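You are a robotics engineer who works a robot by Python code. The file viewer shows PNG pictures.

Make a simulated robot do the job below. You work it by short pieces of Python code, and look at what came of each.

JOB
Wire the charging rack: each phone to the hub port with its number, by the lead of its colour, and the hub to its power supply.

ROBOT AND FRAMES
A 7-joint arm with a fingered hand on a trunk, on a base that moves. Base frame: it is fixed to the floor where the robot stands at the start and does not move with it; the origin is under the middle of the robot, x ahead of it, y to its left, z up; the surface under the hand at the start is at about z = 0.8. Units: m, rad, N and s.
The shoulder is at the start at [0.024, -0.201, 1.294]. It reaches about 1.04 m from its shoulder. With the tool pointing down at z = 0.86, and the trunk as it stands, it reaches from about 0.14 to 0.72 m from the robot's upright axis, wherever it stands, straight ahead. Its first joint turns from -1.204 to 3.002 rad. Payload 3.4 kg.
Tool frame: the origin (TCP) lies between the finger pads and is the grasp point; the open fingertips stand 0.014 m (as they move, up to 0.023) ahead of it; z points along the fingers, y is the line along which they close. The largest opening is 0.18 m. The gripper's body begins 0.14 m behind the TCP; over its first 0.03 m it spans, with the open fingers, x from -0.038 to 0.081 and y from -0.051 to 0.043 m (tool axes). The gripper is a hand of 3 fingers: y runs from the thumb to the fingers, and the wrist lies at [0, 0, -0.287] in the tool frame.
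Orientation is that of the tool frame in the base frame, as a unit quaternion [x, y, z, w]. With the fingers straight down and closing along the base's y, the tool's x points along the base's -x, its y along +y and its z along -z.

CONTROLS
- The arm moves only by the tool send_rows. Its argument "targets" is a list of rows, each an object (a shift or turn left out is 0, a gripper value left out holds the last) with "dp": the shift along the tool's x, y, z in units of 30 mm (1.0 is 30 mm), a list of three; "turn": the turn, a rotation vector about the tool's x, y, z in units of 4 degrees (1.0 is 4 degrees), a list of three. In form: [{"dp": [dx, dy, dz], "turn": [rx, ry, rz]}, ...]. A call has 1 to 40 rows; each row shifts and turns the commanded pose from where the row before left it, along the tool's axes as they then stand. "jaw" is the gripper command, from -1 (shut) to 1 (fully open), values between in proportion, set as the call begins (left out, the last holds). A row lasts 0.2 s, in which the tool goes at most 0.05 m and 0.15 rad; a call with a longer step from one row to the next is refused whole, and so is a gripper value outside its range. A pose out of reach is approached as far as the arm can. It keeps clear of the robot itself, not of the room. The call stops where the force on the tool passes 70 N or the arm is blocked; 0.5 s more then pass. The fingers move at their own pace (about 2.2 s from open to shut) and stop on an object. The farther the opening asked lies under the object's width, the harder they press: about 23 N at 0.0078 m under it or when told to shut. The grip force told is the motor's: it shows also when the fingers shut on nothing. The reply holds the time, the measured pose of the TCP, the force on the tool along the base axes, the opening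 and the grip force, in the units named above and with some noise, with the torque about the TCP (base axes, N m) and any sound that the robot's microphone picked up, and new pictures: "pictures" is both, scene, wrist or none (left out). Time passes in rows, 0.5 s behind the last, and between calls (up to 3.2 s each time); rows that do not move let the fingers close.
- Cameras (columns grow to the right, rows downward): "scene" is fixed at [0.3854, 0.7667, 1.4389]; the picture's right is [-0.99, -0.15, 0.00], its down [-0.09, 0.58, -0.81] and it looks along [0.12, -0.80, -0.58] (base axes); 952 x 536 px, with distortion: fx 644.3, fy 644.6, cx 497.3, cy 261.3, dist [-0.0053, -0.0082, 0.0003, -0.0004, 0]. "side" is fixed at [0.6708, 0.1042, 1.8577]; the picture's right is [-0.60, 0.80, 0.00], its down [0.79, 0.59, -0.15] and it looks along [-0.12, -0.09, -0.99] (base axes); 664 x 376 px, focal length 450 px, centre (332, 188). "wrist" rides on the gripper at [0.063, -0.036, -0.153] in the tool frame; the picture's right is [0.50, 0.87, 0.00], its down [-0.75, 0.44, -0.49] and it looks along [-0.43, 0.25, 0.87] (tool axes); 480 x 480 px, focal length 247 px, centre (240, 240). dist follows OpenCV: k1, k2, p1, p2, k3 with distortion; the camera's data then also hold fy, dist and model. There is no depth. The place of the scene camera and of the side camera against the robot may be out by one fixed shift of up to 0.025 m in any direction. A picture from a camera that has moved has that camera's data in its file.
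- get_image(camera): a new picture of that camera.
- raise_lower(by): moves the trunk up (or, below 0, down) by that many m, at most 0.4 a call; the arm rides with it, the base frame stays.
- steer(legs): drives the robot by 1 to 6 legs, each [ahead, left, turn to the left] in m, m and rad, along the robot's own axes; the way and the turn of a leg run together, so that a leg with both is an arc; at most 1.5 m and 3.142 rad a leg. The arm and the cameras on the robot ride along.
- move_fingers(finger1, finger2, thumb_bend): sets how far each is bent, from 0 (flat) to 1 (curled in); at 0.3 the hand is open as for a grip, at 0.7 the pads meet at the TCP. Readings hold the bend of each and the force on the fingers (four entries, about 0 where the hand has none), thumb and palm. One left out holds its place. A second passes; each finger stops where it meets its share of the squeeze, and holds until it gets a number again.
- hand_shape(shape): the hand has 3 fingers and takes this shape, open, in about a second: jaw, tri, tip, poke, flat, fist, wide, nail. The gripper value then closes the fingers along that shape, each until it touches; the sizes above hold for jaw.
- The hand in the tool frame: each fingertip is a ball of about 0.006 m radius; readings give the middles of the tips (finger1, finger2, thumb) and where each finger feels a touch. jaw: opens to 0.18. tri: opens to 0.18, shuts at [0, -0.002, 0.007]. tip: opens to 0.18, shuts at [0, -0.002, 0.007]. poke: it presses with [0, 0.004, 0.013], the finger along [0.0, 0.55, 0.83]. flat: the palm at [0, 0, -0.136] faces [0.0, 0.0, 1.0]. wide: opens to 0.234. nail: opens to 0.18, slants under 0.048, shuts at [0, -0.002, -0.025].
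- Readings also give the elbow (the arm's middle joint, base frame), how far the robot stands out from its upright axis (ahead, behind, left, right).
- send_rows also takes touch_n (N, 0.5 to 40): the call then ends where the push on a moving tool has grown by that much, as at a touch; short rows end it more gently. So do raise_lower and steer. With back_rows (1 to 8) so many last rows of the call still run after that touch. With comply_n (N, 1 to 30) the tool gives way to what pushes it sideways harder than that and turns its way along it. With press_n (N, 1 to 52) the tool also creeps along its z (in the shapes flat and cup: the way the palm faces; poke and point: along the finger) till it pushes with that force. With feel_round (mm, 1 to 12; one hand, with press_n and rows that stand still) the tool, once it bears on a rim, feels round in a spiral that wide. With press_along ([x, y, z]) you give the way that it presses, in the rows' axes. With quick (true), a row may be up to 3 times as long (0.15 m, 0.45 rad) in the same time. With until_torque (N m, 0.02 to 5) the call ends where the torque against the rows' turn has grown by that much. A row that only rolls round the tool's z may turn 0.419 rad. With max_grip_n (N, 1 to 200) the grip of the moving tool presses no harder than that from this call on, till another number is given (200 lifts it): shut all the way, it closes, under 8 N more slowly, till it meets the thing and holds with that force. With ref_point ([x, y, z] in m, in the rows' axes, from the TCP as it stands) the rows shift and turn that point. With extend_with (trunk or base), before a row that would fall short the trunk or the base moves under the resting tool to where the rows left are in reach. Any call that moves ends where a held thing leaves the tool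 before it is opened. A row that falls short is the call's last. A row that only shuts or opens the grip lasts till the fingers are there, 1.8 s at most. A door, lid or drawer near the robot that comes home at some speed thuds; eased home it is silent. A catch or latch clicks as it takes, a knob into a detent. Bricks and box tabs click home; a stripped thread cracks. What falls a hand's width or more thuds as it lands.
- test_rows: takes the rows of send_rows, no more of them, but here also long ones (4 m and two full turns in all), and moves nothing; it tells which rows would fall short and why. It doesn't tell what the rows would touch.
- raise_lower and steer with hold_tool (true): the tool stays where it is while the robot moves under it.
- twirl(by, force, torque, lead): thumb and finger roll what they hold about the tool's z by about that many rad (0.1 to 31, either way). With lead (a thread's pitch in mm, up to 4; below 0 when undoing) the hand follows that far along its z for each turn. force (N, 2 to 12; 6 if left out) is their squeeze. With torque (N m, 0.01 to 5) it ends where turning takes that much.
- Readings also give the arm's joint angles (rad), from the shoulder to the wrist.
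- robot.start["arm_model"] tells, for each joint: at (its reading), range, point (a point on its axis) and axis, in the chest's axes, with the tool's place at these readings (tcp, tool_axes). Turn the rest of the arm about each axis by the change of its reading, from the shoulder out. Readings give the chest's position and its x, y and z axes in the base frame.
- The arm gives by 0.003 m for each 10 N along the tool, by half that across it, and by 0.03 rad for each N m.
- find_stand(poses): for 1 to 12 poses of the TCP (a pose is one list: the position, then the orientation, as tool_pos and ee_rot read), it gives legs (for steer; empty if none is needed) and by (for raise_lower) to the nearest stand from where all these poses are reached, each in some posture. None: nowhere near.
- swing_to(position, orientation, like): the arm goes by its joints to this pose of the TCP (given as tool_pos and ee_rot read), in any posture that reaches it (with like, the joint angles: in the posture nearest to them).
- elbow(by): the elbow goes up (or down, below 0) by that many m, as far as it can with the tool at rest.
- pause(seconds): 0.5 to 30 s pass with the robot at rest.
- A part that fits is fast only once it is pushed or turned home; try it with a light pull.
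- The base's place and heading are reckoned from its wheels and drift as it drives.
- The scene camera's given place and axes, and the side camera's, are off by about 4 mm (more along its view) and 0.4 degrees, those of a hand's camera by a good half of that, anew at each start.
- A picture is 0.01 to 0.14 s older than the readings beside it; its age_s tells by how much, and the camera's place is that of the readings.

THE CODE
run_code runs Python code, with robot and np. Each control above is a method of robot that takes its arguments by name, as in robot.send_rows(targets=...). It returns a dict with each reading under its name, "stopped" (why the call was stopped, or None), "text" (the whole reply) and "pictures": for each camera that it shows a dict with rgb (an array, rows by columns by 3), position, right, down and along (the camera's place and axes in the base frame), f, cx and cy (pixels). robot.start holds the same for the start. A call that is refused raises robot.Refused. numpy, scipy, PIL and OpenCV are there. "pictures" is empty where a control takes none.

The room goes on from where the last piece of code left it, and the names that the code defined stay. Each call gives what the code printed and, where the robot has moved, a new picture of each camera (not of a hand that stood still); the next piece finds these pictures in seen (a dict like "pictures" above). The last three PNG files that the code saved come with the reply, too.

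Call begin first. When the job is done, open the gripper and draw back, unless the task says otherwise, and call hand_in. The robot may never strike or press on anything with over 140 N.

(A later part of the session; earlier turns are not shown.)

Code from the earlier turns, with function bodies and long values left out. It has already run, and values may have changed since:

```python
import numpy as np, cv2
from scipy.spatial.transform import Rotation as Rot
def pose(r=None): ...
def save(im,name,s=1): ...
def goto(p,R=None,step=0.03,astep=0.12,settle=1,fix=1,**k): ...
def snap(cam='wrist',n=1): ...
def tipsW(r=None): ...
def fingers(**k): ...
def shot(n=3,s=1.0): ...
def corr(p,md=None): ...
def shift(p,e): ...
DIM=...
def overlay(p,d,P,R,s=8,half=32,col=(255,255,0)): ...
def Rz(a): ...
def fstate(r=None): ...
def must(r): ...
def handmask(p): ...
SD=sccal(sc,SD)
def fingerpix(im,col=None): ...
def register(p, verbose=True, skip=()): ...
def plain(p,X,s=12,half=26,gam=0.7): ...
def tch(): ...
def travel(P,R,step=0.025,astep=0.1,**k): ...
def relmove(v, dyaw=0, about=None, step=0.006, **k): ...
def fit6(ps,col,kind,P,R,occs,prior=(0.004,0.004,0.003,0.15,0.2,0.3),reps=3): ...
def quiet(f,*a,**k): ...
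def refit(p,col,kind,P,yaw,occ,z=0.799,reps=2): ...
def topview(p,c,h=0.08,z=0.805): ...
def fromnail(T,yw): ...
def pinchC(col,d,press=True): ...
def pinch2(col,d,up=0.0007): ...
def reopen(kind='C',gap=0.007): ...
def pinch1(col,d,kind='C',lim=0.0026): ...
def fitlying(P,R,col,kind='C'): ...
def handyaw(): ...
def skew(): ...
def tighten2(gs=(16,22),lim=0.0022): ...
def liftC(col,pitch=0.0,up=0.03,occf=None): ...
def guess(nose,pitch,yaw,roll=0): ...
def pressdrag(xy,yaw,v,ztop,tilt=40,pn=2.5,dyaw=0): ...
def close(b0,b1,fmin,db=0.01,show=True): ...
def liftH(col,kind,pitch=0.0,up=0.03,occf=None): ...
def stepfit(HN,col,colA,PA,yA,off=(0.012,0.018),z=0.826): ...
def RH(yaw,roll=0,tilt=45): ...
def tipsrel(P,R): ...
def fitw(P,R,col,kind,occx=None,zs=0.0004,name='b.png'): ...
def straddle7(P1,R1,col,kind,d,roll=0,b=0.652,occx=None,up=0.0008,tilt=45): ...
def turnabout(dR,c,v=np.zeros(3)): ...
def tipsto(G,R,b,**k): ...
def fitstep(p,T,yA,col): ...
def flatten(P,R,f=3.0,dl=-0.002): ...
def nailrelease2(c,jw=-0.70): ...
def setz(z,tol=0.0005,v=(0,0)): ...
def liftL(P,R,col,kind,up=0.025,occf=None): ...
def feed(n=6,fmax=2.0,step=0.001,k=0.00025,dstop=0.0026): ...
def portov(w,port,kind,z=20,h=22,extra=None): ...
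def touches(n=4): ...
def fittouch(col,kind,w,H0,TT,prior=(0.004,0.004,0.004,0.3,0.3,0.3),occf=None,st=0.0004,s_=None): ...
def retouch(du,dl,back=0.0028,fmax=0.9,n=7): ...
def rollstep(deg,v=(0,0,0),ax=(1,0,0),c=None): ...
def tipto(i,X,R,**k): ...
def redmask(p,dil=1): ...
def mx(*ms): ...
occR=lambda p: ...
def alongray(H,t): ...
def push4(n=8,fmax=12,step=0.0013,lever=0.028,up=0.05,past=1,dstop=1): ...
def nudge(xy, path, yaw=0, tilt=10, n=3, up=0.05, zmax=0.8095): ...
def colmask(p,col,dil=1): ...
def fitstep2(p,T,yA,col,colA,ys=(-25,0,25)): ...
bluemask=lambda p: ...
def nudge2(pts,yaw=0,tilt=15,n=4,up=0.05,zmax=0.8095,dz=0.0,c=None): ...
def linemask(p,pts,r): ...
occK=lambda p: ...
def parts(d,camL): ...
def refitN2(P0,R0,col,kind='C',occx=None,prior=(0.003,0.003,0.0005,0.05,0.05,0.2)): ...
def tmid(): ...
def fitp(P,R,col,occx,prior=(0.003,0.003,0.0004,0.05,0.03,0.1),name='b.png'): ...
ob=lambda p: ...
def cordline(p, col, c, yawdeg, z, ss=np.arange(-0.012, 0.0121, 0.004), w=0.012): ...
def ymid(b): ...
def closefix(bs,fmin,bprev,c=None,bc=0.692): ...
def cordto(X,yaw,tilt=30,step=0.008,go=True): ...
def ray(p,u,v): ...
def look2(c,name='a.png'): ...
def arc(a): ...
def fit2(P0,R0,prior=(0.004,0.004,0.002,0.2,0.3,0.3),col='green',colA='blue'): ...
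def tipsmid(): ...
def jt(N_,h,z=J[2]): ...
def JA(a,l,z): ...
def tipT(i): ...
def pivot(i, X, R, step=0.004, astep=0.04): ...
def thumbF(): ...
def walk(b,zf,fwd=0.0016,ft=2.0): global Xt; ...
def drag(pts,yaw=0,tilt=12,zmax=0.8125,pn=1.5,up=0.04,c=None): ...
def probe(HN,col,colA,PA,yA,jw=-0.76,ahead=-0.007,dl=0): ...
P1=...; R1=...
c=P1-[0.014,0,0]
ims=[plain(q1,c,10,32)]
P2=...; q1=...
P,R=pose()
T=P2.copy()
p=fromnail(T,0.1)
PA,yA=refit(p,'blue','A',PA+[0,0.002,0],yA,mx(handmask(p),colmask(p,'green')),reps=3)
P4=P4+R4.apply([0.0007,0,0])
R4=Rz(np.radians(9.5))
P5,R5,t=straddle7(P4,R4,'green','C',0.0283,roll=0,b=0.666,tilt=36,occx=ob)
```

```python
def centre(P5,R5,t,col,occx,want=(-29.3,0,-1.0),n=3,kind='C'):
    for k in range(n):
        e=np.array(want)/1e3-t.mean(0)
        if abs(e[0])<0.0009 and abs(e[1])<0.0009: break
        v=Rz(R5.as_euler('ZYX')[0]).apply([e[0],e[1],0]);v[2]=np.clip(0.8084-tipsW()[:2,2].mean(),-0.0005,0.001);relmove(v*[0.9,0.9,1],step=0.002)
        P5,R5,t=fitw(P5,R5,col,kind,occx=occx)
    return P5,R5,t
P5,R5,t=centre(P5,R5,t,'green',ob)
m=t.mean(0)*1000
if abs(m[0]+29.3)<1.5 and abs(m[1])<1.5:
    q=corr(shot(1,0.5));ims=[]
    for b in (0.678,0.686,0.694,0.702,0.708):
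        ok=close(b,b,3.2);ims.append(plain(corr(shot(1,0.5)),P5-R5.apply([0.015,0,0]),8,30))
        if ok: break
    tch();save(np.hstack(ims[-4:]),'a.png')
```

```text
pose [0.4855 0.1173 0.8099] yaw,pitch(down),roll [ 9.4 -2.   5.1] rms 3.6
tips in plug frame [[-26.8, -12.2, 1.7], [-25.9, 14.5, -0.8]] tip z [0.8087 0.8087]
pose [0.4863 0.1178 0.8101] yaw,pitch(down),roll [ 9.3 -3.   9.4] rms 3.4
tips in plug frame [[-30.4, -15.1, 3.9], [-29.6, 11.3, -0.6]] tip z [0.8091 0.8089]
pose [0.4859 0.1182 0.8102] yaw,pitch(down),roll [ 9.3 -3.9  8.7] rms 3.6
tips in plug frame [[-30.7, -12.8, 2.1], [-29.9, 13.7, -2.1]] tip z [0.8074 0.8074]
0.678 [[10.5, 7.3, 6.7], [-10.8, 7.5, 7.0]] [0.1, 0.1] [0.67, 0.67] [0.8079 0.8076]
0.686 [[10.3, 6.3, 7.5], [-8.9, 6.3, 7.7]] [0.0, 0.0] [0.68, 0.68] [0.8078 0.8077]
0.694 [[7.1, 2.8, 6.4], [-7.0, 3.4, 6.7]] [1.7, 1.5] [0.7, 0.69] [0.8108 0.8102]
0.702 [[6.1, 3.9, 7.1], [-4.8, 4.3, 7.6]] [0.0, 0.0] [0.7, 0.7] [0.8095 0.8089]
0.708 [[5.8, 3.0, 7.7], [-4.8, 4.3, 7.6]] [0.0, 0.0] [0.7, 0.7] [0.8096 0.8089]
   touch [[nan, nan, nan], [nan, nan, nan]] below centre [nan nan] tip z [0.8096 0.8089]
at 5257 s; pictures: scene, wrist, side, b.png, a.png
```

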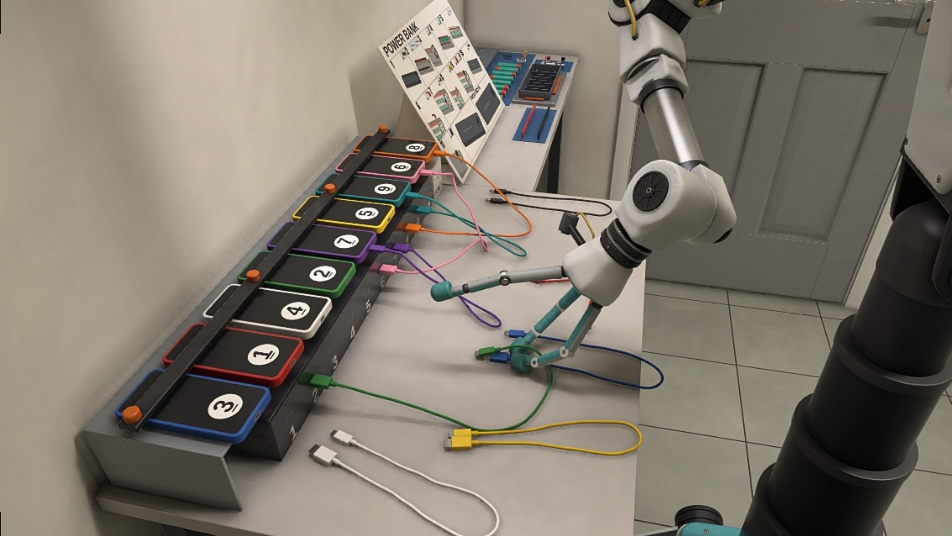

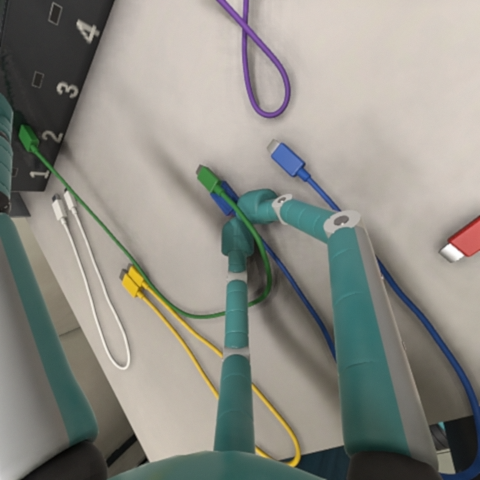

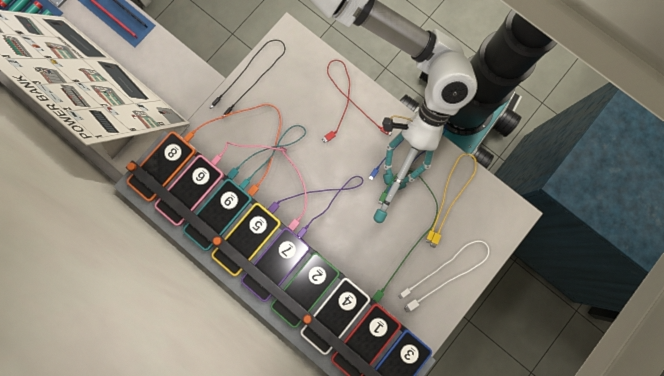

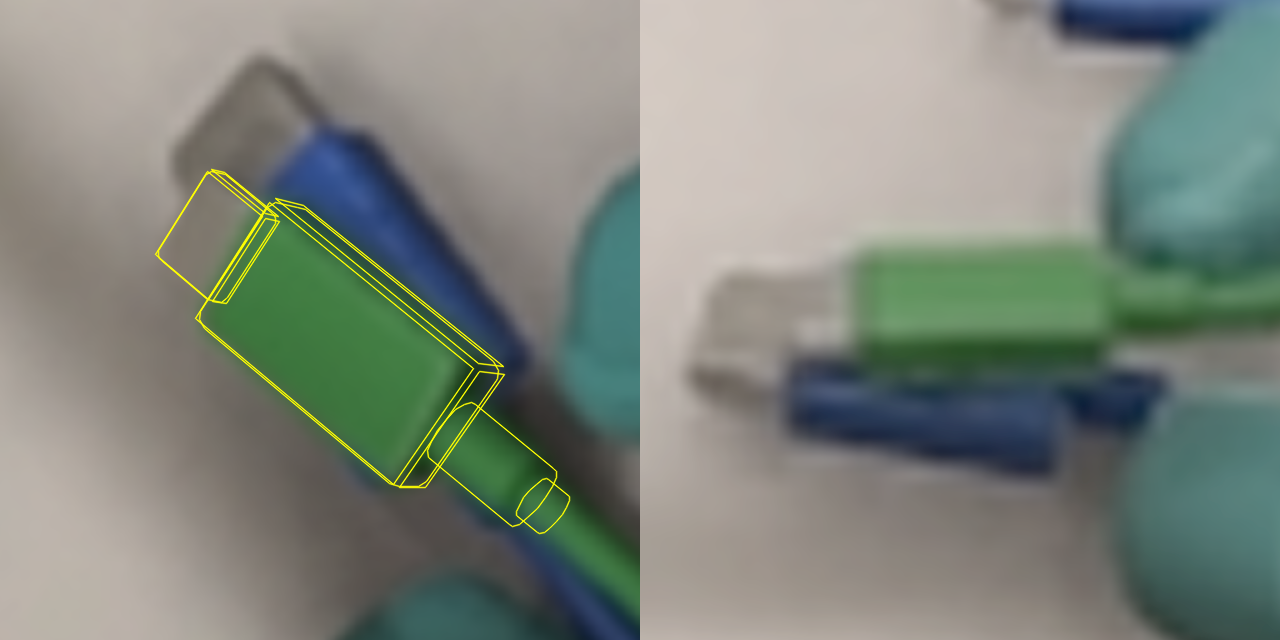

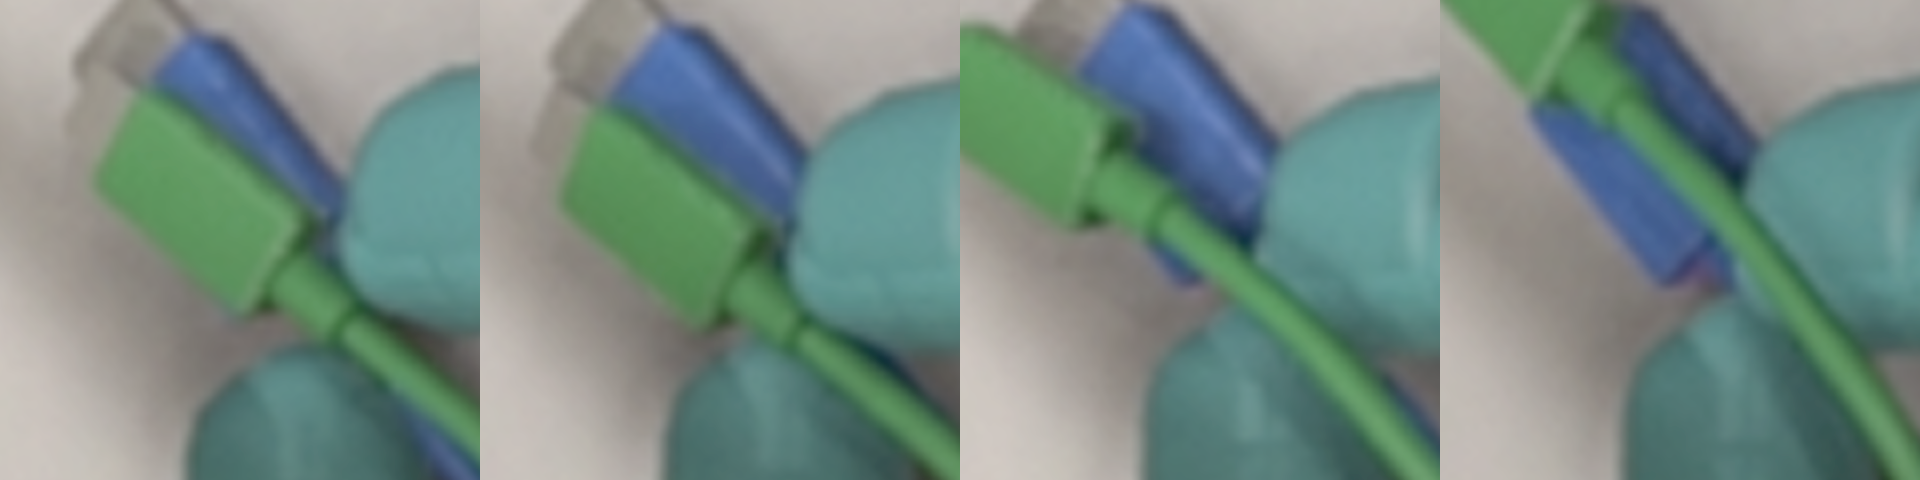

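```python
R0=Rot.from_euler('ZYX',[3,15,0],degrees=True);P0=np.array([0.506,0.117,0.807])
P4,R4=fit2(P0,R0,prior=(0.006,0.006,0.003,0.3,0.3,0.3));print((tipsrel(P4,R4)*1000).round(1),(P4+R4.apply([-0.0275,0,0])).round(4))
w=corr(shot(3,0.5));PA,yA=refit(w,'blue','A',PA,yA,mx(handmask(w),colmask(w,'green')),reps=3)
save(np.hstack([overlay(w,DIM['A'],PA,Rz(yA),10,32),plain(shift(snap('scene',4),SD),np.array([0.475,0.115,0.81]),10,32)]),'b.png')
```

```text
pose [0.5096 0.1146 0.8073] yaw,pitch(down),roll [ 9.6 13.1  2.2] rms 5.2
rel A [19.5  0.8  4.8] tips z [0.8096 0.8089]
[[-47.9   0.6  -7.9]
 [-48.8  11.2  -9.2]] [0.4832 0.1101 0.8135]
refit blue A [0.4944 0.1153] -1.9 rms 5.3
at 5258 s; pictures: scene, wrist, side, a.png, b.png
```

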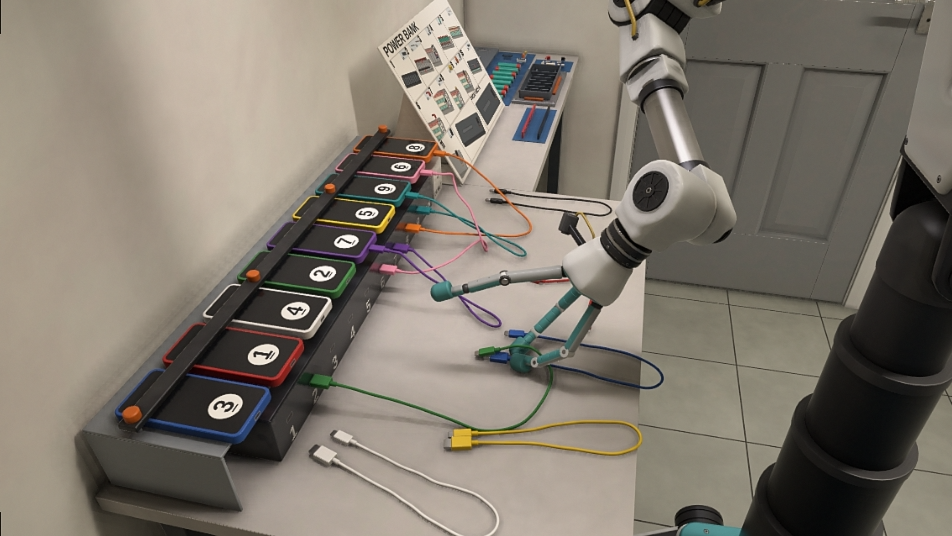

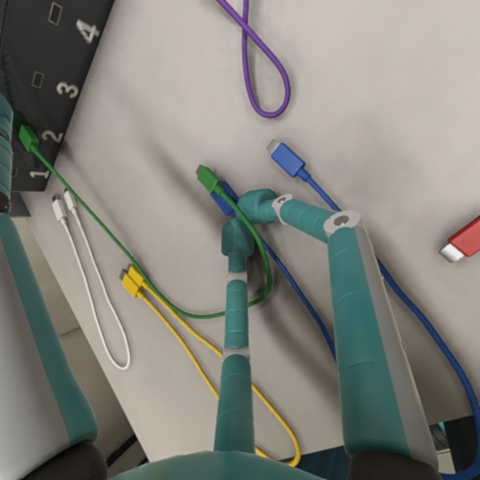

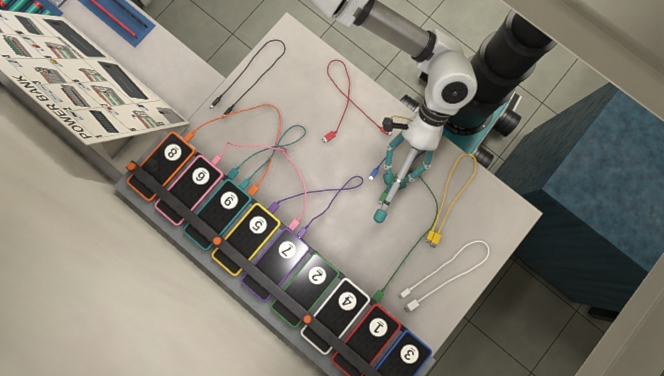

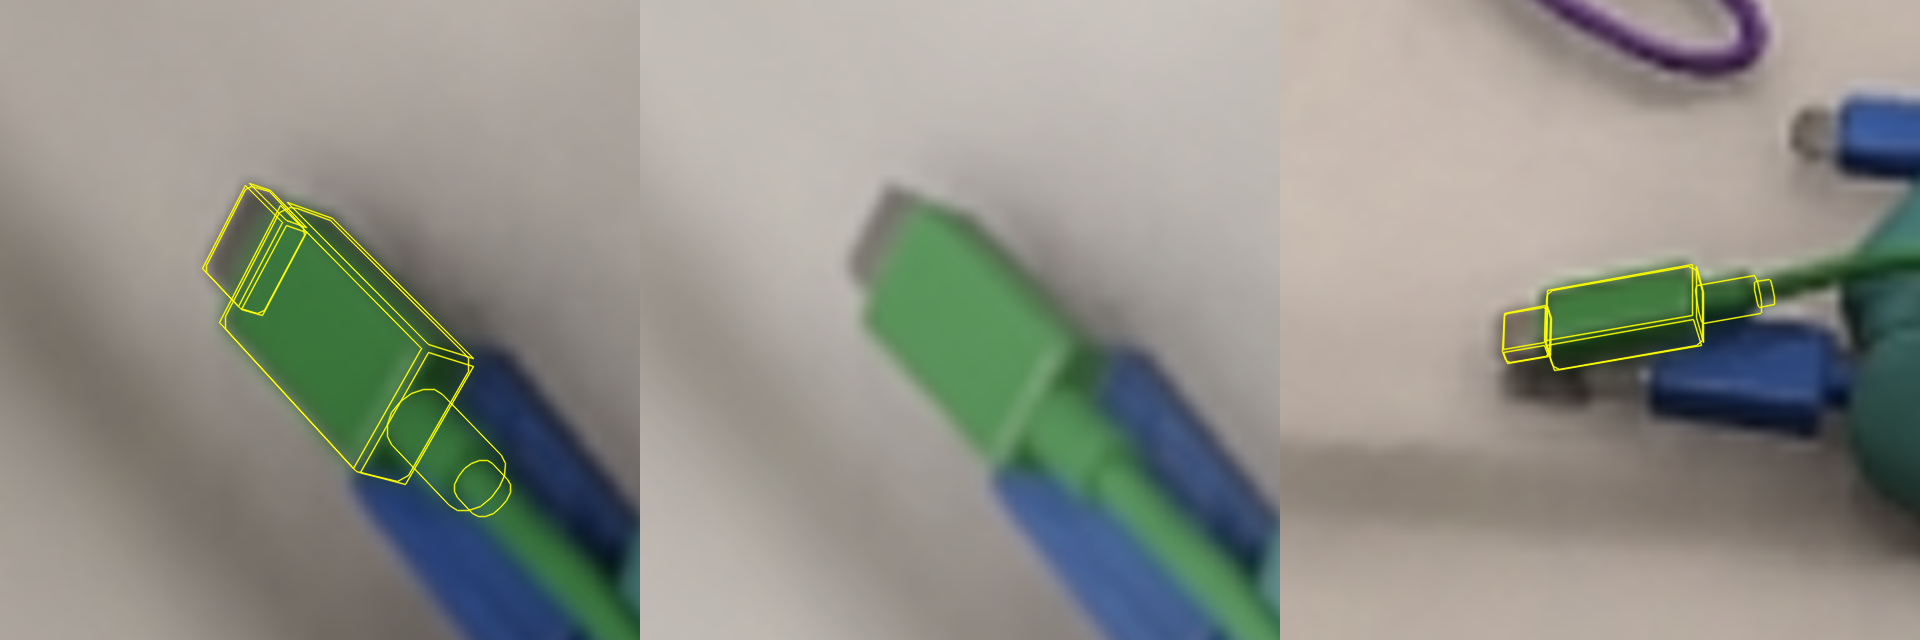

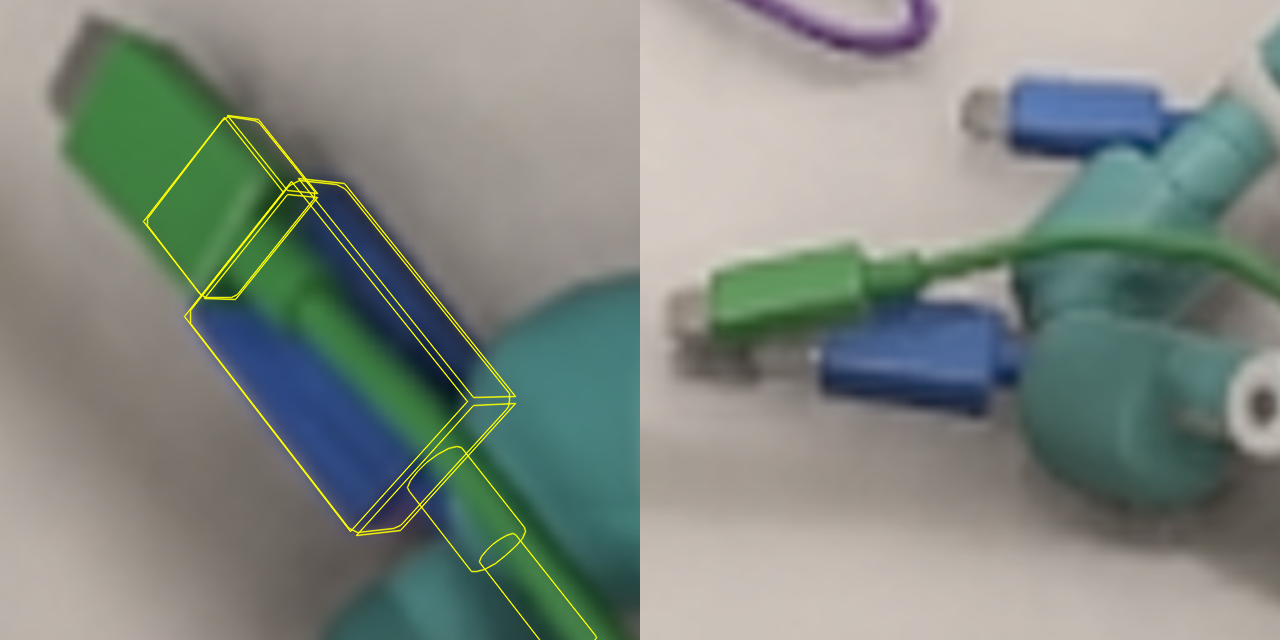

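```python
relmove([0,0,0.002]);relmove([-0.011,0.002,0],step=0.002)
P4,R4=fit2(P4+[-0.011,0,0.002],R4,prior=(0.006,0.004,0.002,0.2,0.3,0.3))
relmove([-0.011,0.002,0],step=0.002)
P4,R4=fit2(P4+[-0.011,0,0.001],R4,prior=(0.006,0.004,0.002,0.2,0.3,0.3));print((tipsrel(P4,R4)*1000).round(1))
w=corr(shot(3,0.5));PA,yA=refit(w,'blue','A',PA,yA,mx(handmask(w),colmask(w,'green')),reps=3)
```

```text
pose [0.4986 0.1112 0.8093] yaw,pitch(down),roll [ 2.5  9.6 -1.7] rms 7.1
rel A [ 4.4 -4.   6.8] tips z [0.8123 0.8116]
pose [0.4847 0.1077 0.8139] yaw,pitch(down),roll [4.1 9.7 0.8] rms 7.8
rel A [-9.4 -7.9 11.4] tips z [0.8134 0.8127]
[[-42.4   4.   -6.9]
 [-44.3  14.4  -8.1]]
refit blue A [0.4941 0.1152] 0.6 rms 3.6
at 5267 s; pictures: scene, wrist, side, a.png
```

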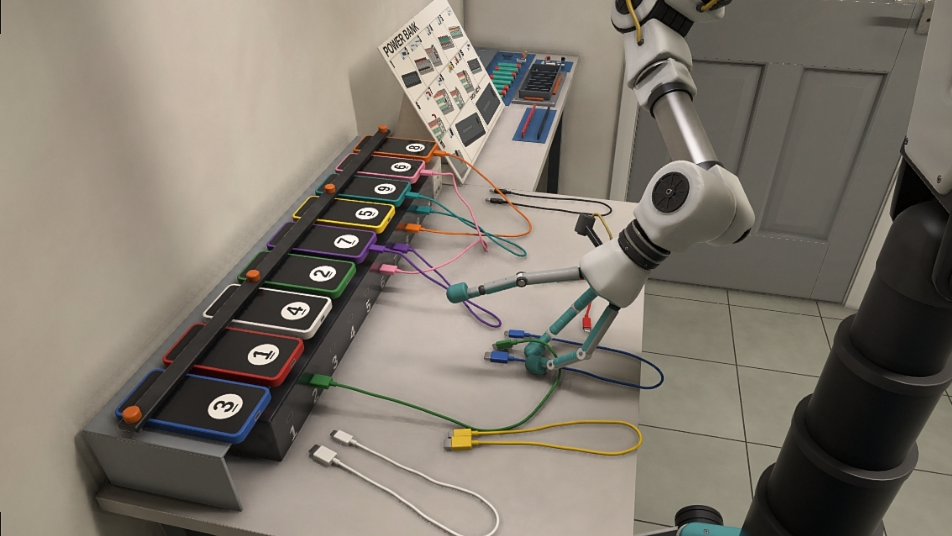

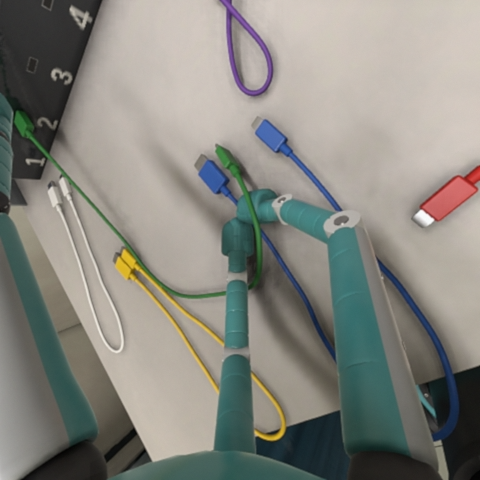

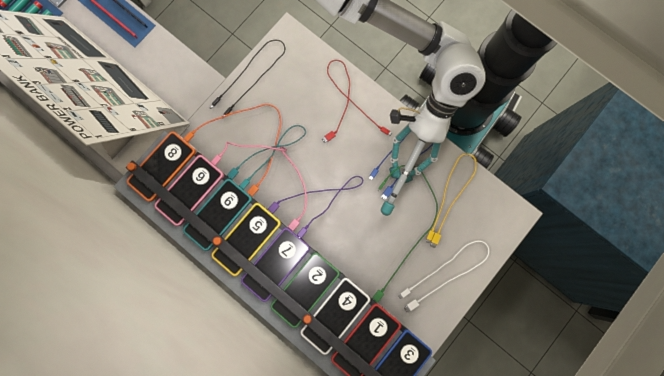

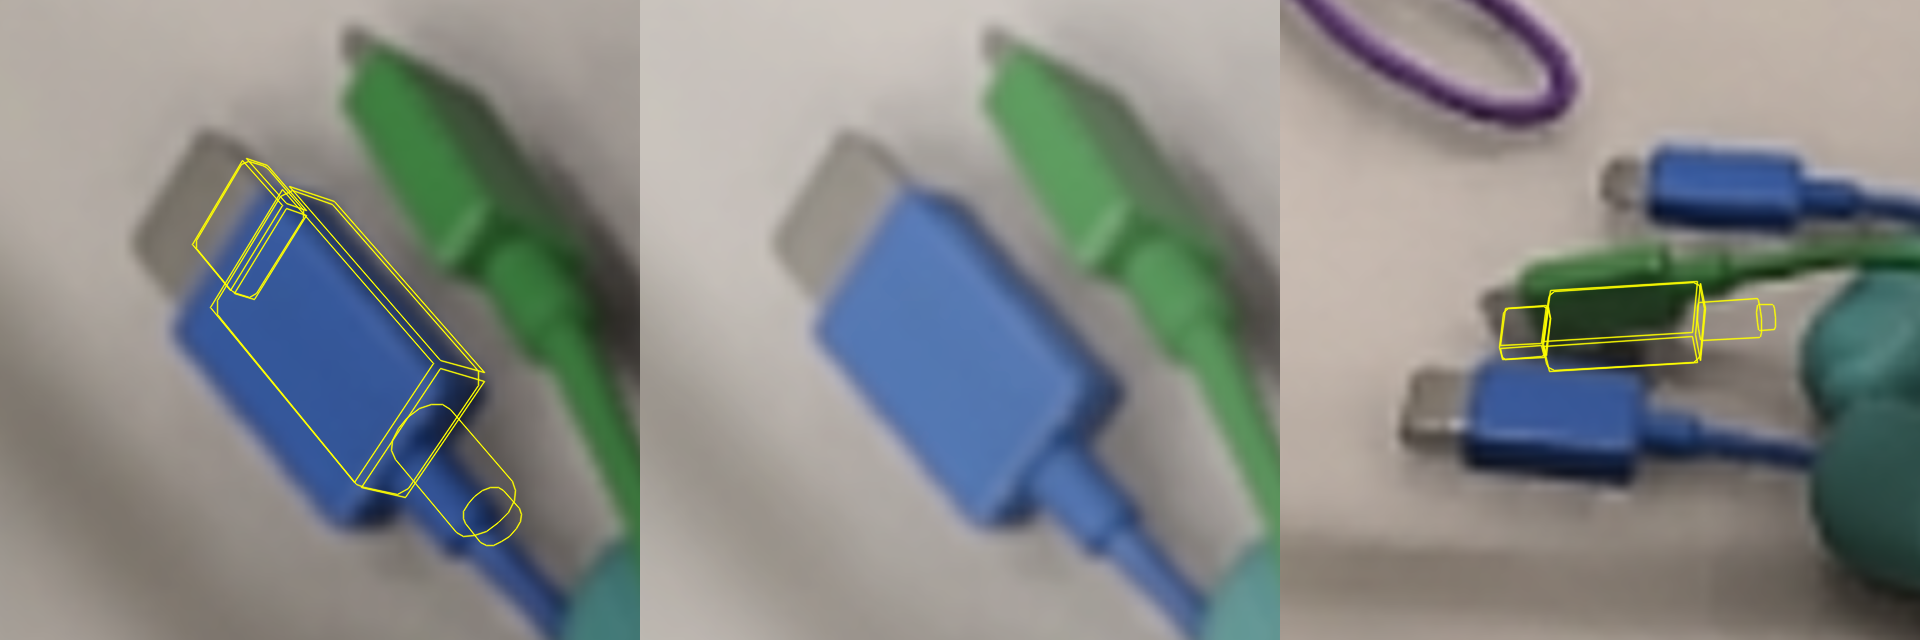

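```python
relmove([0,0,0.006],step=0.003);ims=[];c=np.array([0.5,0.10,0.81])
def pic(): ims.append(np.vstack([plain(corr(snap('wrist',1)),c,4,60),plain(shift(snap('scene',2),SD),c,6,40)]))
relmove([0.02,0.001,0],step=0.003);pic();relmove([0.02,0.001,0],step=0.003);pic()
for b in (0.65,0.60,0.55,0.48):
    fingers(finger1=b)
    if b in (0.6,0.48): pic()
save(np.hstack(ims),'b.png')
relmove([0,0,0.02],step=0.004);relmove([-0.04,0,0.03],step=0.01)
for i in range(2): fingers(finger1=0.3,finger2=0.3)
q=corr(shot(3,0.6));save(topview(q,(0.50,0.095),0.12,0.803),'a.png')
```

```text
at 5282 s; pictures: scene, wrist, side, b.png, a.png
```

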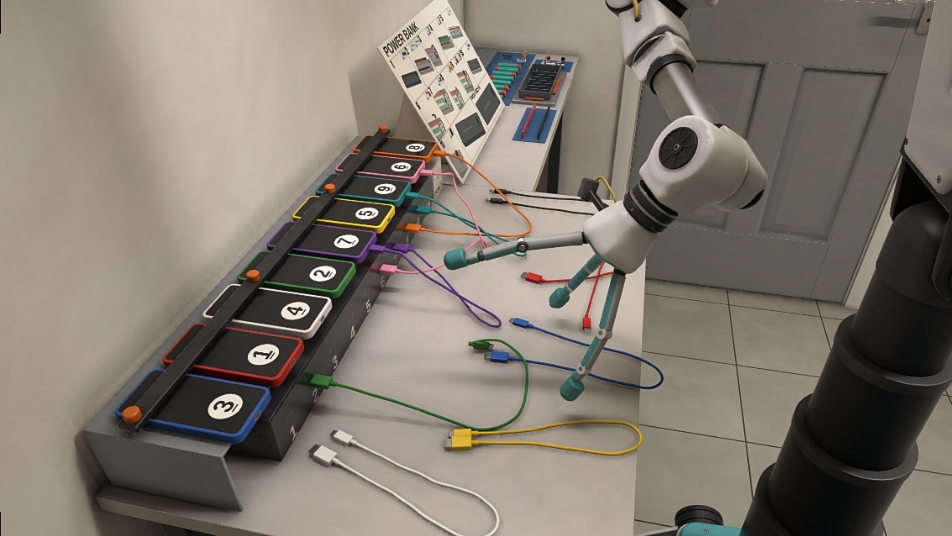

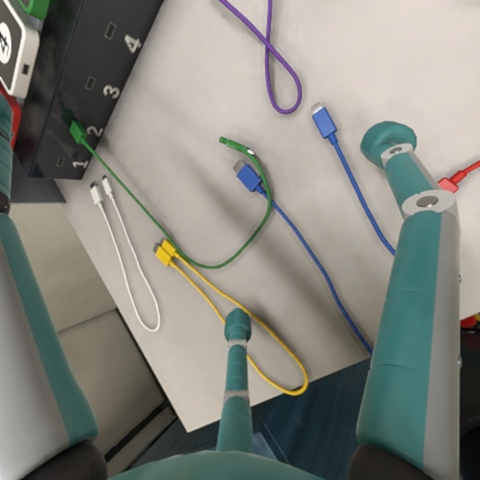

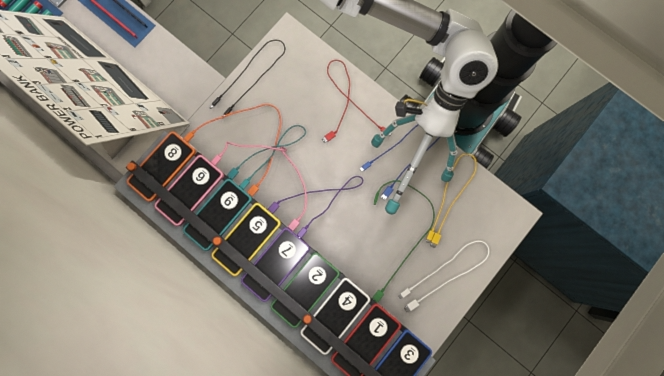

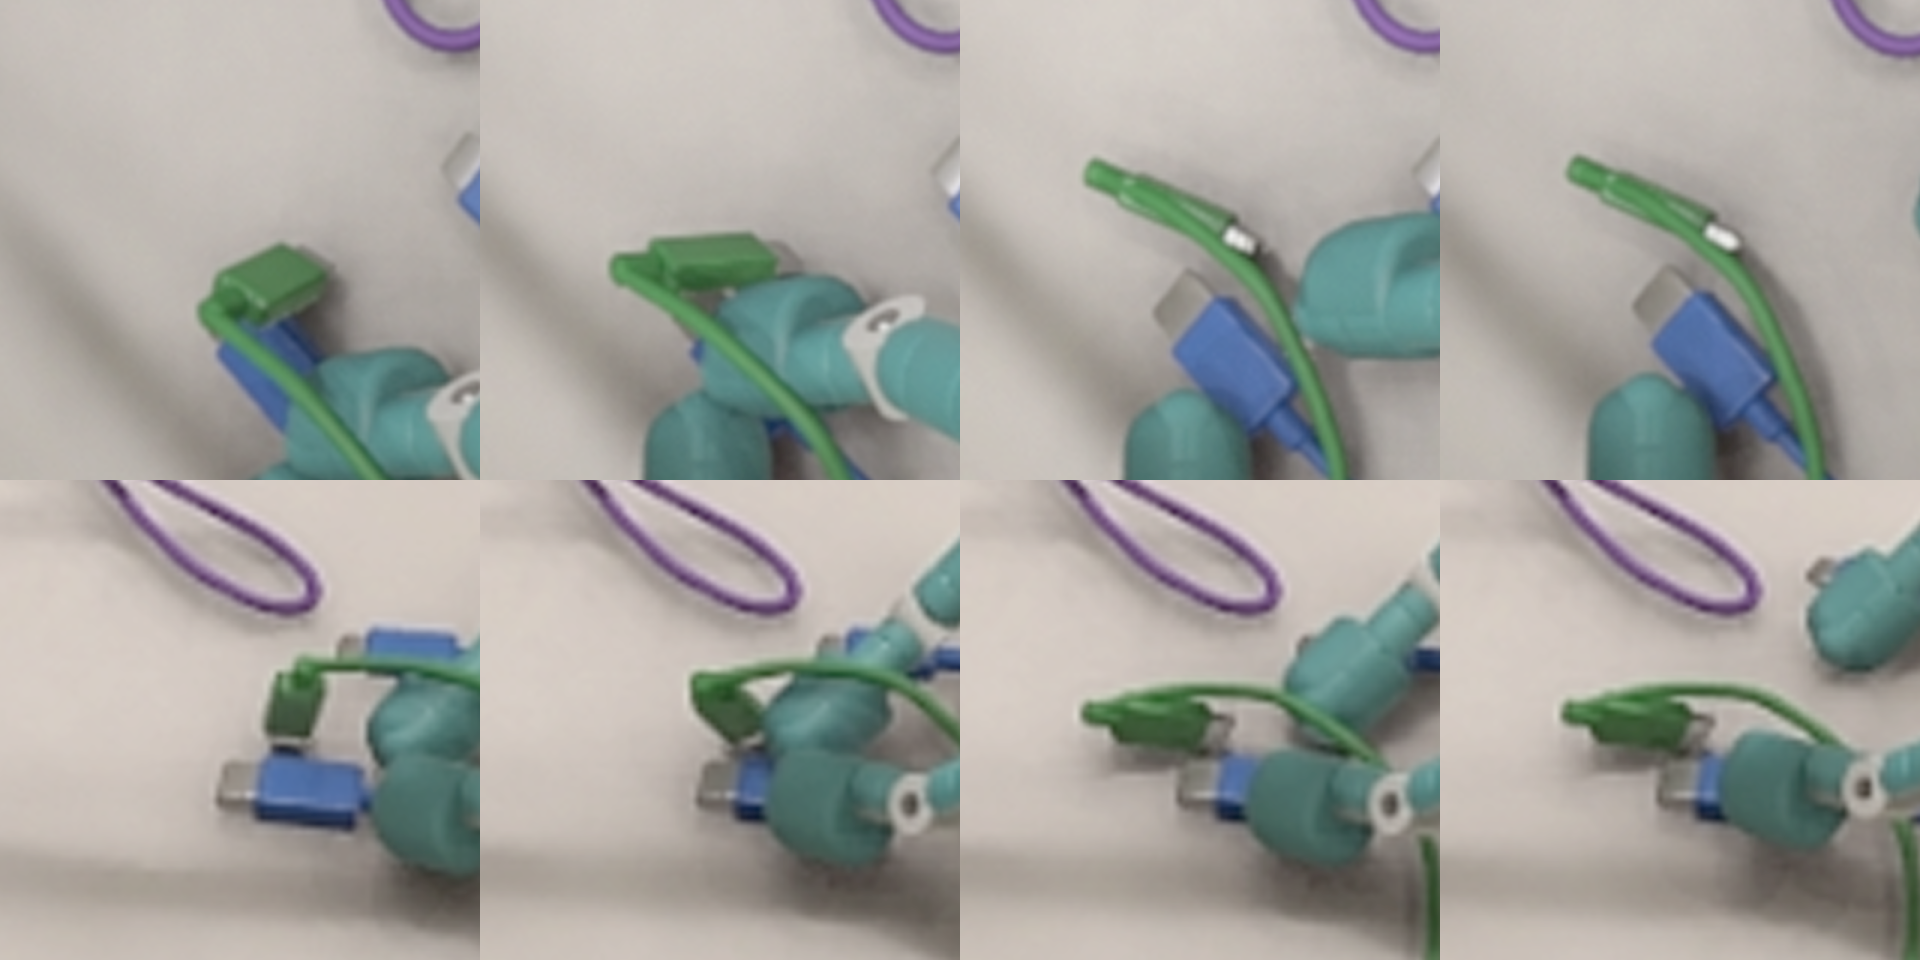

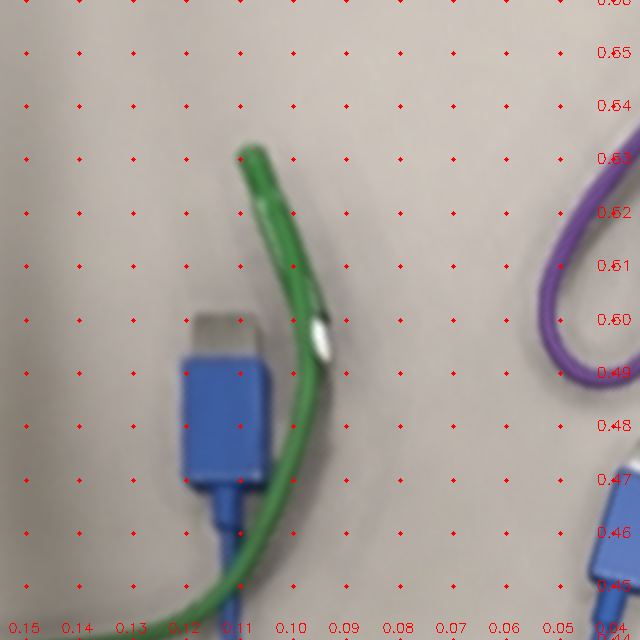

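```python
def cord3d(col,views,c,yawdeg,ss,zs=np.arange(0.801,0.83,0.001)):
    out=[]
    for s in ss:
        best=None
        for z in zs:
            l=[cordline(v,col,np.array(c)+Rz(np.radians(yawdeg)).apply([s,0,0]),yawdeg,z,ss=[0],w=0.014)[0] for v in views]
            if any(np.isnan(x[1]) or x[2]<0.002 or x[2]>0.0062 for x in l): continue
            e=abs(l[0][1]-l[1][1])
            if best is None or e<best[0]: best=(e,z,l[0][1])
        if best: X=np.array(c)+Rz(np.radians(yawdeg)).apply([s,best[2],0]);X[2]=best[1];out.append(X);print(s,X.round(4),round(best[0]*1e3,1))
    return out
q=quiet(register,q);s_=shift(snap('scene',5),SD)
pts=cord3d('green',[q,s_],[0.485,0.098,0.81],0,[-0.025,-0.018,-0.012,-0.006,0,0.005])
PA,yA=refit(q,'blue','A',PA,yA,mx(fingerpix(q['rgb']),colmask(q,'green')),reps=3)
save(np.hstack([plain(q,np.array([0.495,0.10,0.81]),10,32),plain(s_,np.array([0.495,0.10,0.81]),10,32)]),'a.png')
```

```text
-0.025 [0.46   0.1041 0.808 ] 0.5
-0.018 [0.467  0.1001 0.81  ] 0.7
-0.012 [0.473  0.0971 0.812 ] 0.2
-0.006 [0.479  0.0952 0.813 ] 0.2
0 [0.485  0.0941 0.815 ] 0.3
0.005 [0.49   0.0949 0.816 ] 0.5
refit blue A [0.4918 0.1126] 0.7 rms 3.9
at 5282 s; pictures: a.png
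```

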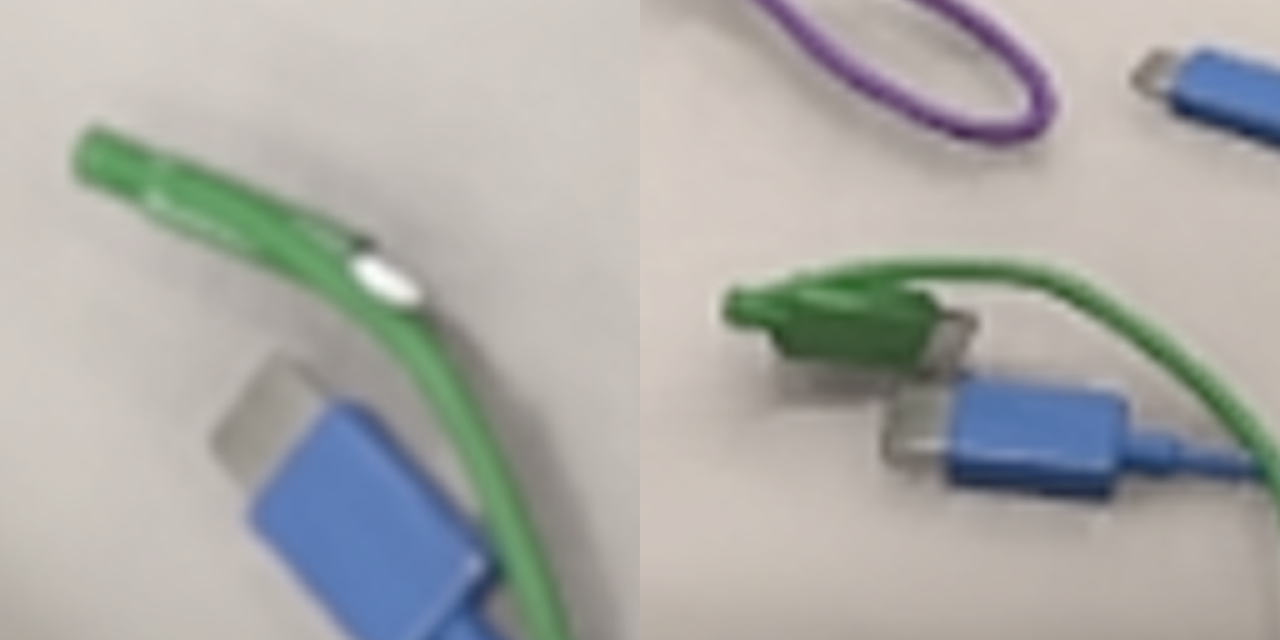

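```python
yw=-2;Rg=RH(yw,0,36);G=np.array([0.4865,0.0948,0.8156])
for i in range(3): fingers(finger1=0.66,finger2=0.66,thumb_bend=0.0)
travel(G+[0,0,0.04]-Rg.apply(tmid()),Rg,step=0.012);must(goto(G+[0,0,0.001]-Rg.apply(tmid()),Rg,fix=1,step=0.004))
q=corr(shot(2,0.5));cl=cordline(q,'green',tipsmid(),yw,0.8152,ss=[-0.004,0,0.004]);print((cl*1000).round(1).T.tolist(),tipsmid().round(4))
relmove(Rz(np.radians(yw)).apply([0,np.clip(np.nanmean(cl[:,1]),-0.003,0.003),0.8157-tipsmid()[2]]))
ok=closefix((0.672,0.682,0.690,0.698,0.706),2.8,0.66,c=G);fstate()
```

```text
[[-4.0, 0.0, 4.0], [1.8, 2.0, 3.0], [5.5, 5.6, 5.7]] [0.487  0.095  0.8164]
0.672 [[12.1, 7.2, 6.6], [-9.2, 5.1, 8.2]] [0.1, 2.1] [0.67, 0.68] [0.8145 0.8143]
0.682 [[10.3, 5.6, 6.9], [-8.7, 5.3, 7.9]] [0.1, 0.0] [0.68, 0.68] [0.8134 0.8127]
0.69 [[7.8, 3.9, 7.3], [-6.8, 4.7, 7.4]] [0.0, 0.0] [0.69, 0.69] [0.8144 0.8138]
0.698 [[7.8, 3.9, 7.3], [-6.8, 4.7, 7.4]] [0.1, 0.0] [0.69, 0.69] [0.8144 0.8138]
0.706 [[5.8, 3.7, 8.5], [-5.9, 3.7, 8.0]] [0.1, 0.1] [0.7, 0.7] [0.8136 0.8139]
tips [[5.8, 3.7, 8.5], [-5.9, 3.7, 8.0], [0.6, -137.5, -15.1]] f 0.1 0.0 0.1 g 0.0 w 0.1283 F [0.0, 0.31, 0.04] z 0.8226
at 5301 s; pictures: scene, wrist, side, a.png
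```

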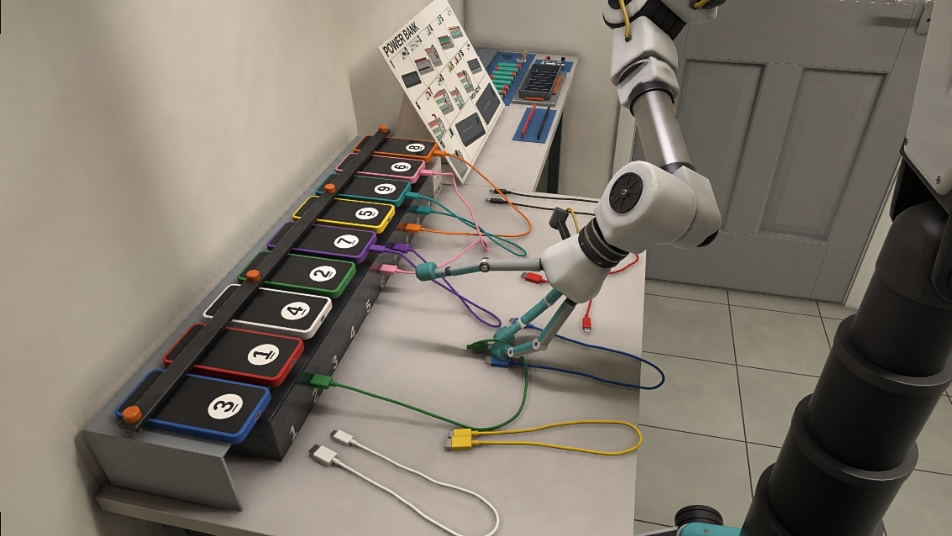

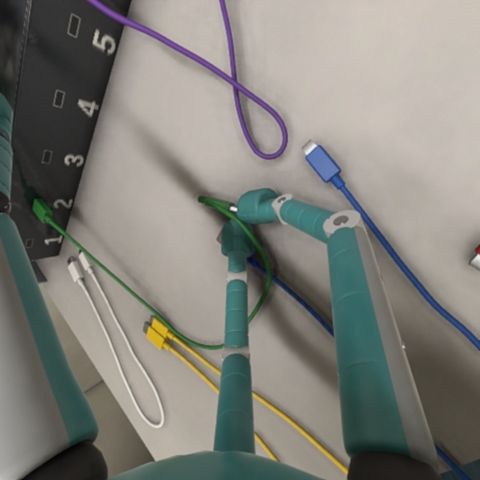

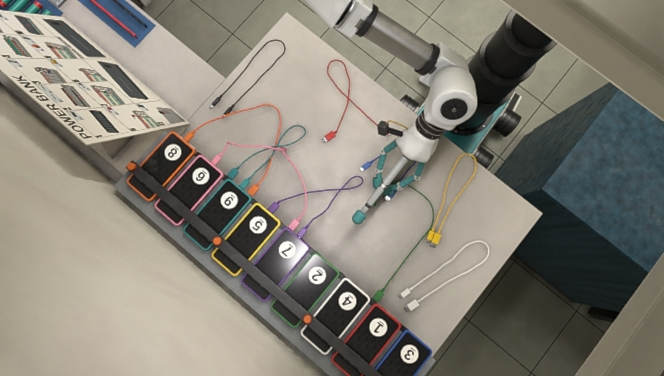

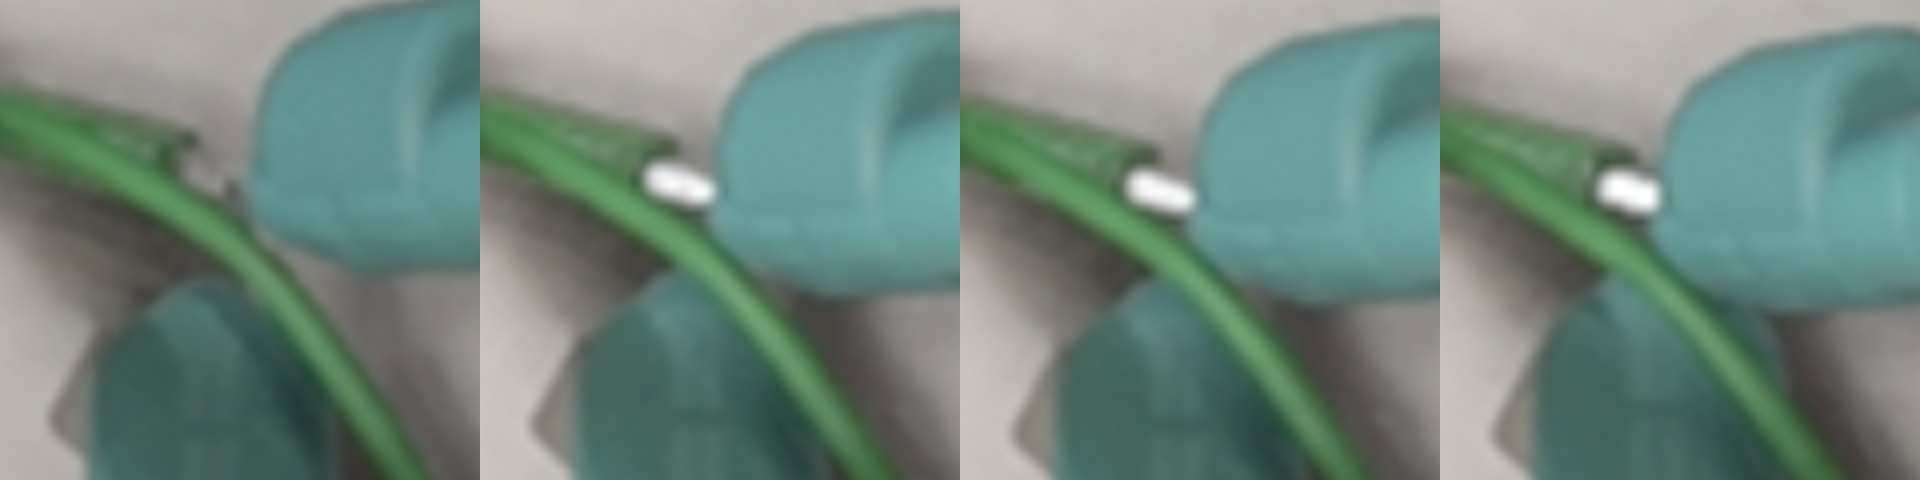

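```python
for i in range(2): fingers(finger1=0.668,finger2=0.668)
relmove([0.002,0,0.0055]);q=quiet(register,corr(shot(3,0.5)));s_=shift(snap('scene',5),SD)
pts=cord3d('green',[q,s_],[0.5,0.098,0.81],0,[0,0.004,0.008]);print(tipsmid().round(4))
for z in (0.815,0.819): print(z,(cordline(q,'green',tipsmid(),yw,z,ss=[-0.004,0,0.004])*1000).round(1).T.tolist())
save(np.hstack([plain(q,np.array([0.49,0.10,0.815]),10,32),plain(s_,np.array([0.49,0.10,0.815]),10,32)]),'a.png')
```

```text
0 [0.5    0.1014 0.808 ] 8.9
0.008 [0.508  0.0971 0.824 ] 12.4
[0.485  0.0971 0.8171]
0.815 [[-4.0, 0.0, 4.0], [1.7, 1.2, 0.8], [4.6, 4.9, 5.7]]
0.819 [[-4.0, 0.0, 4.0], [-0.3, -0.7, -1.1], [5.1, 5.5, 5.4]]
at 5304 s; pictures: scene, wrist, side, a.png
```

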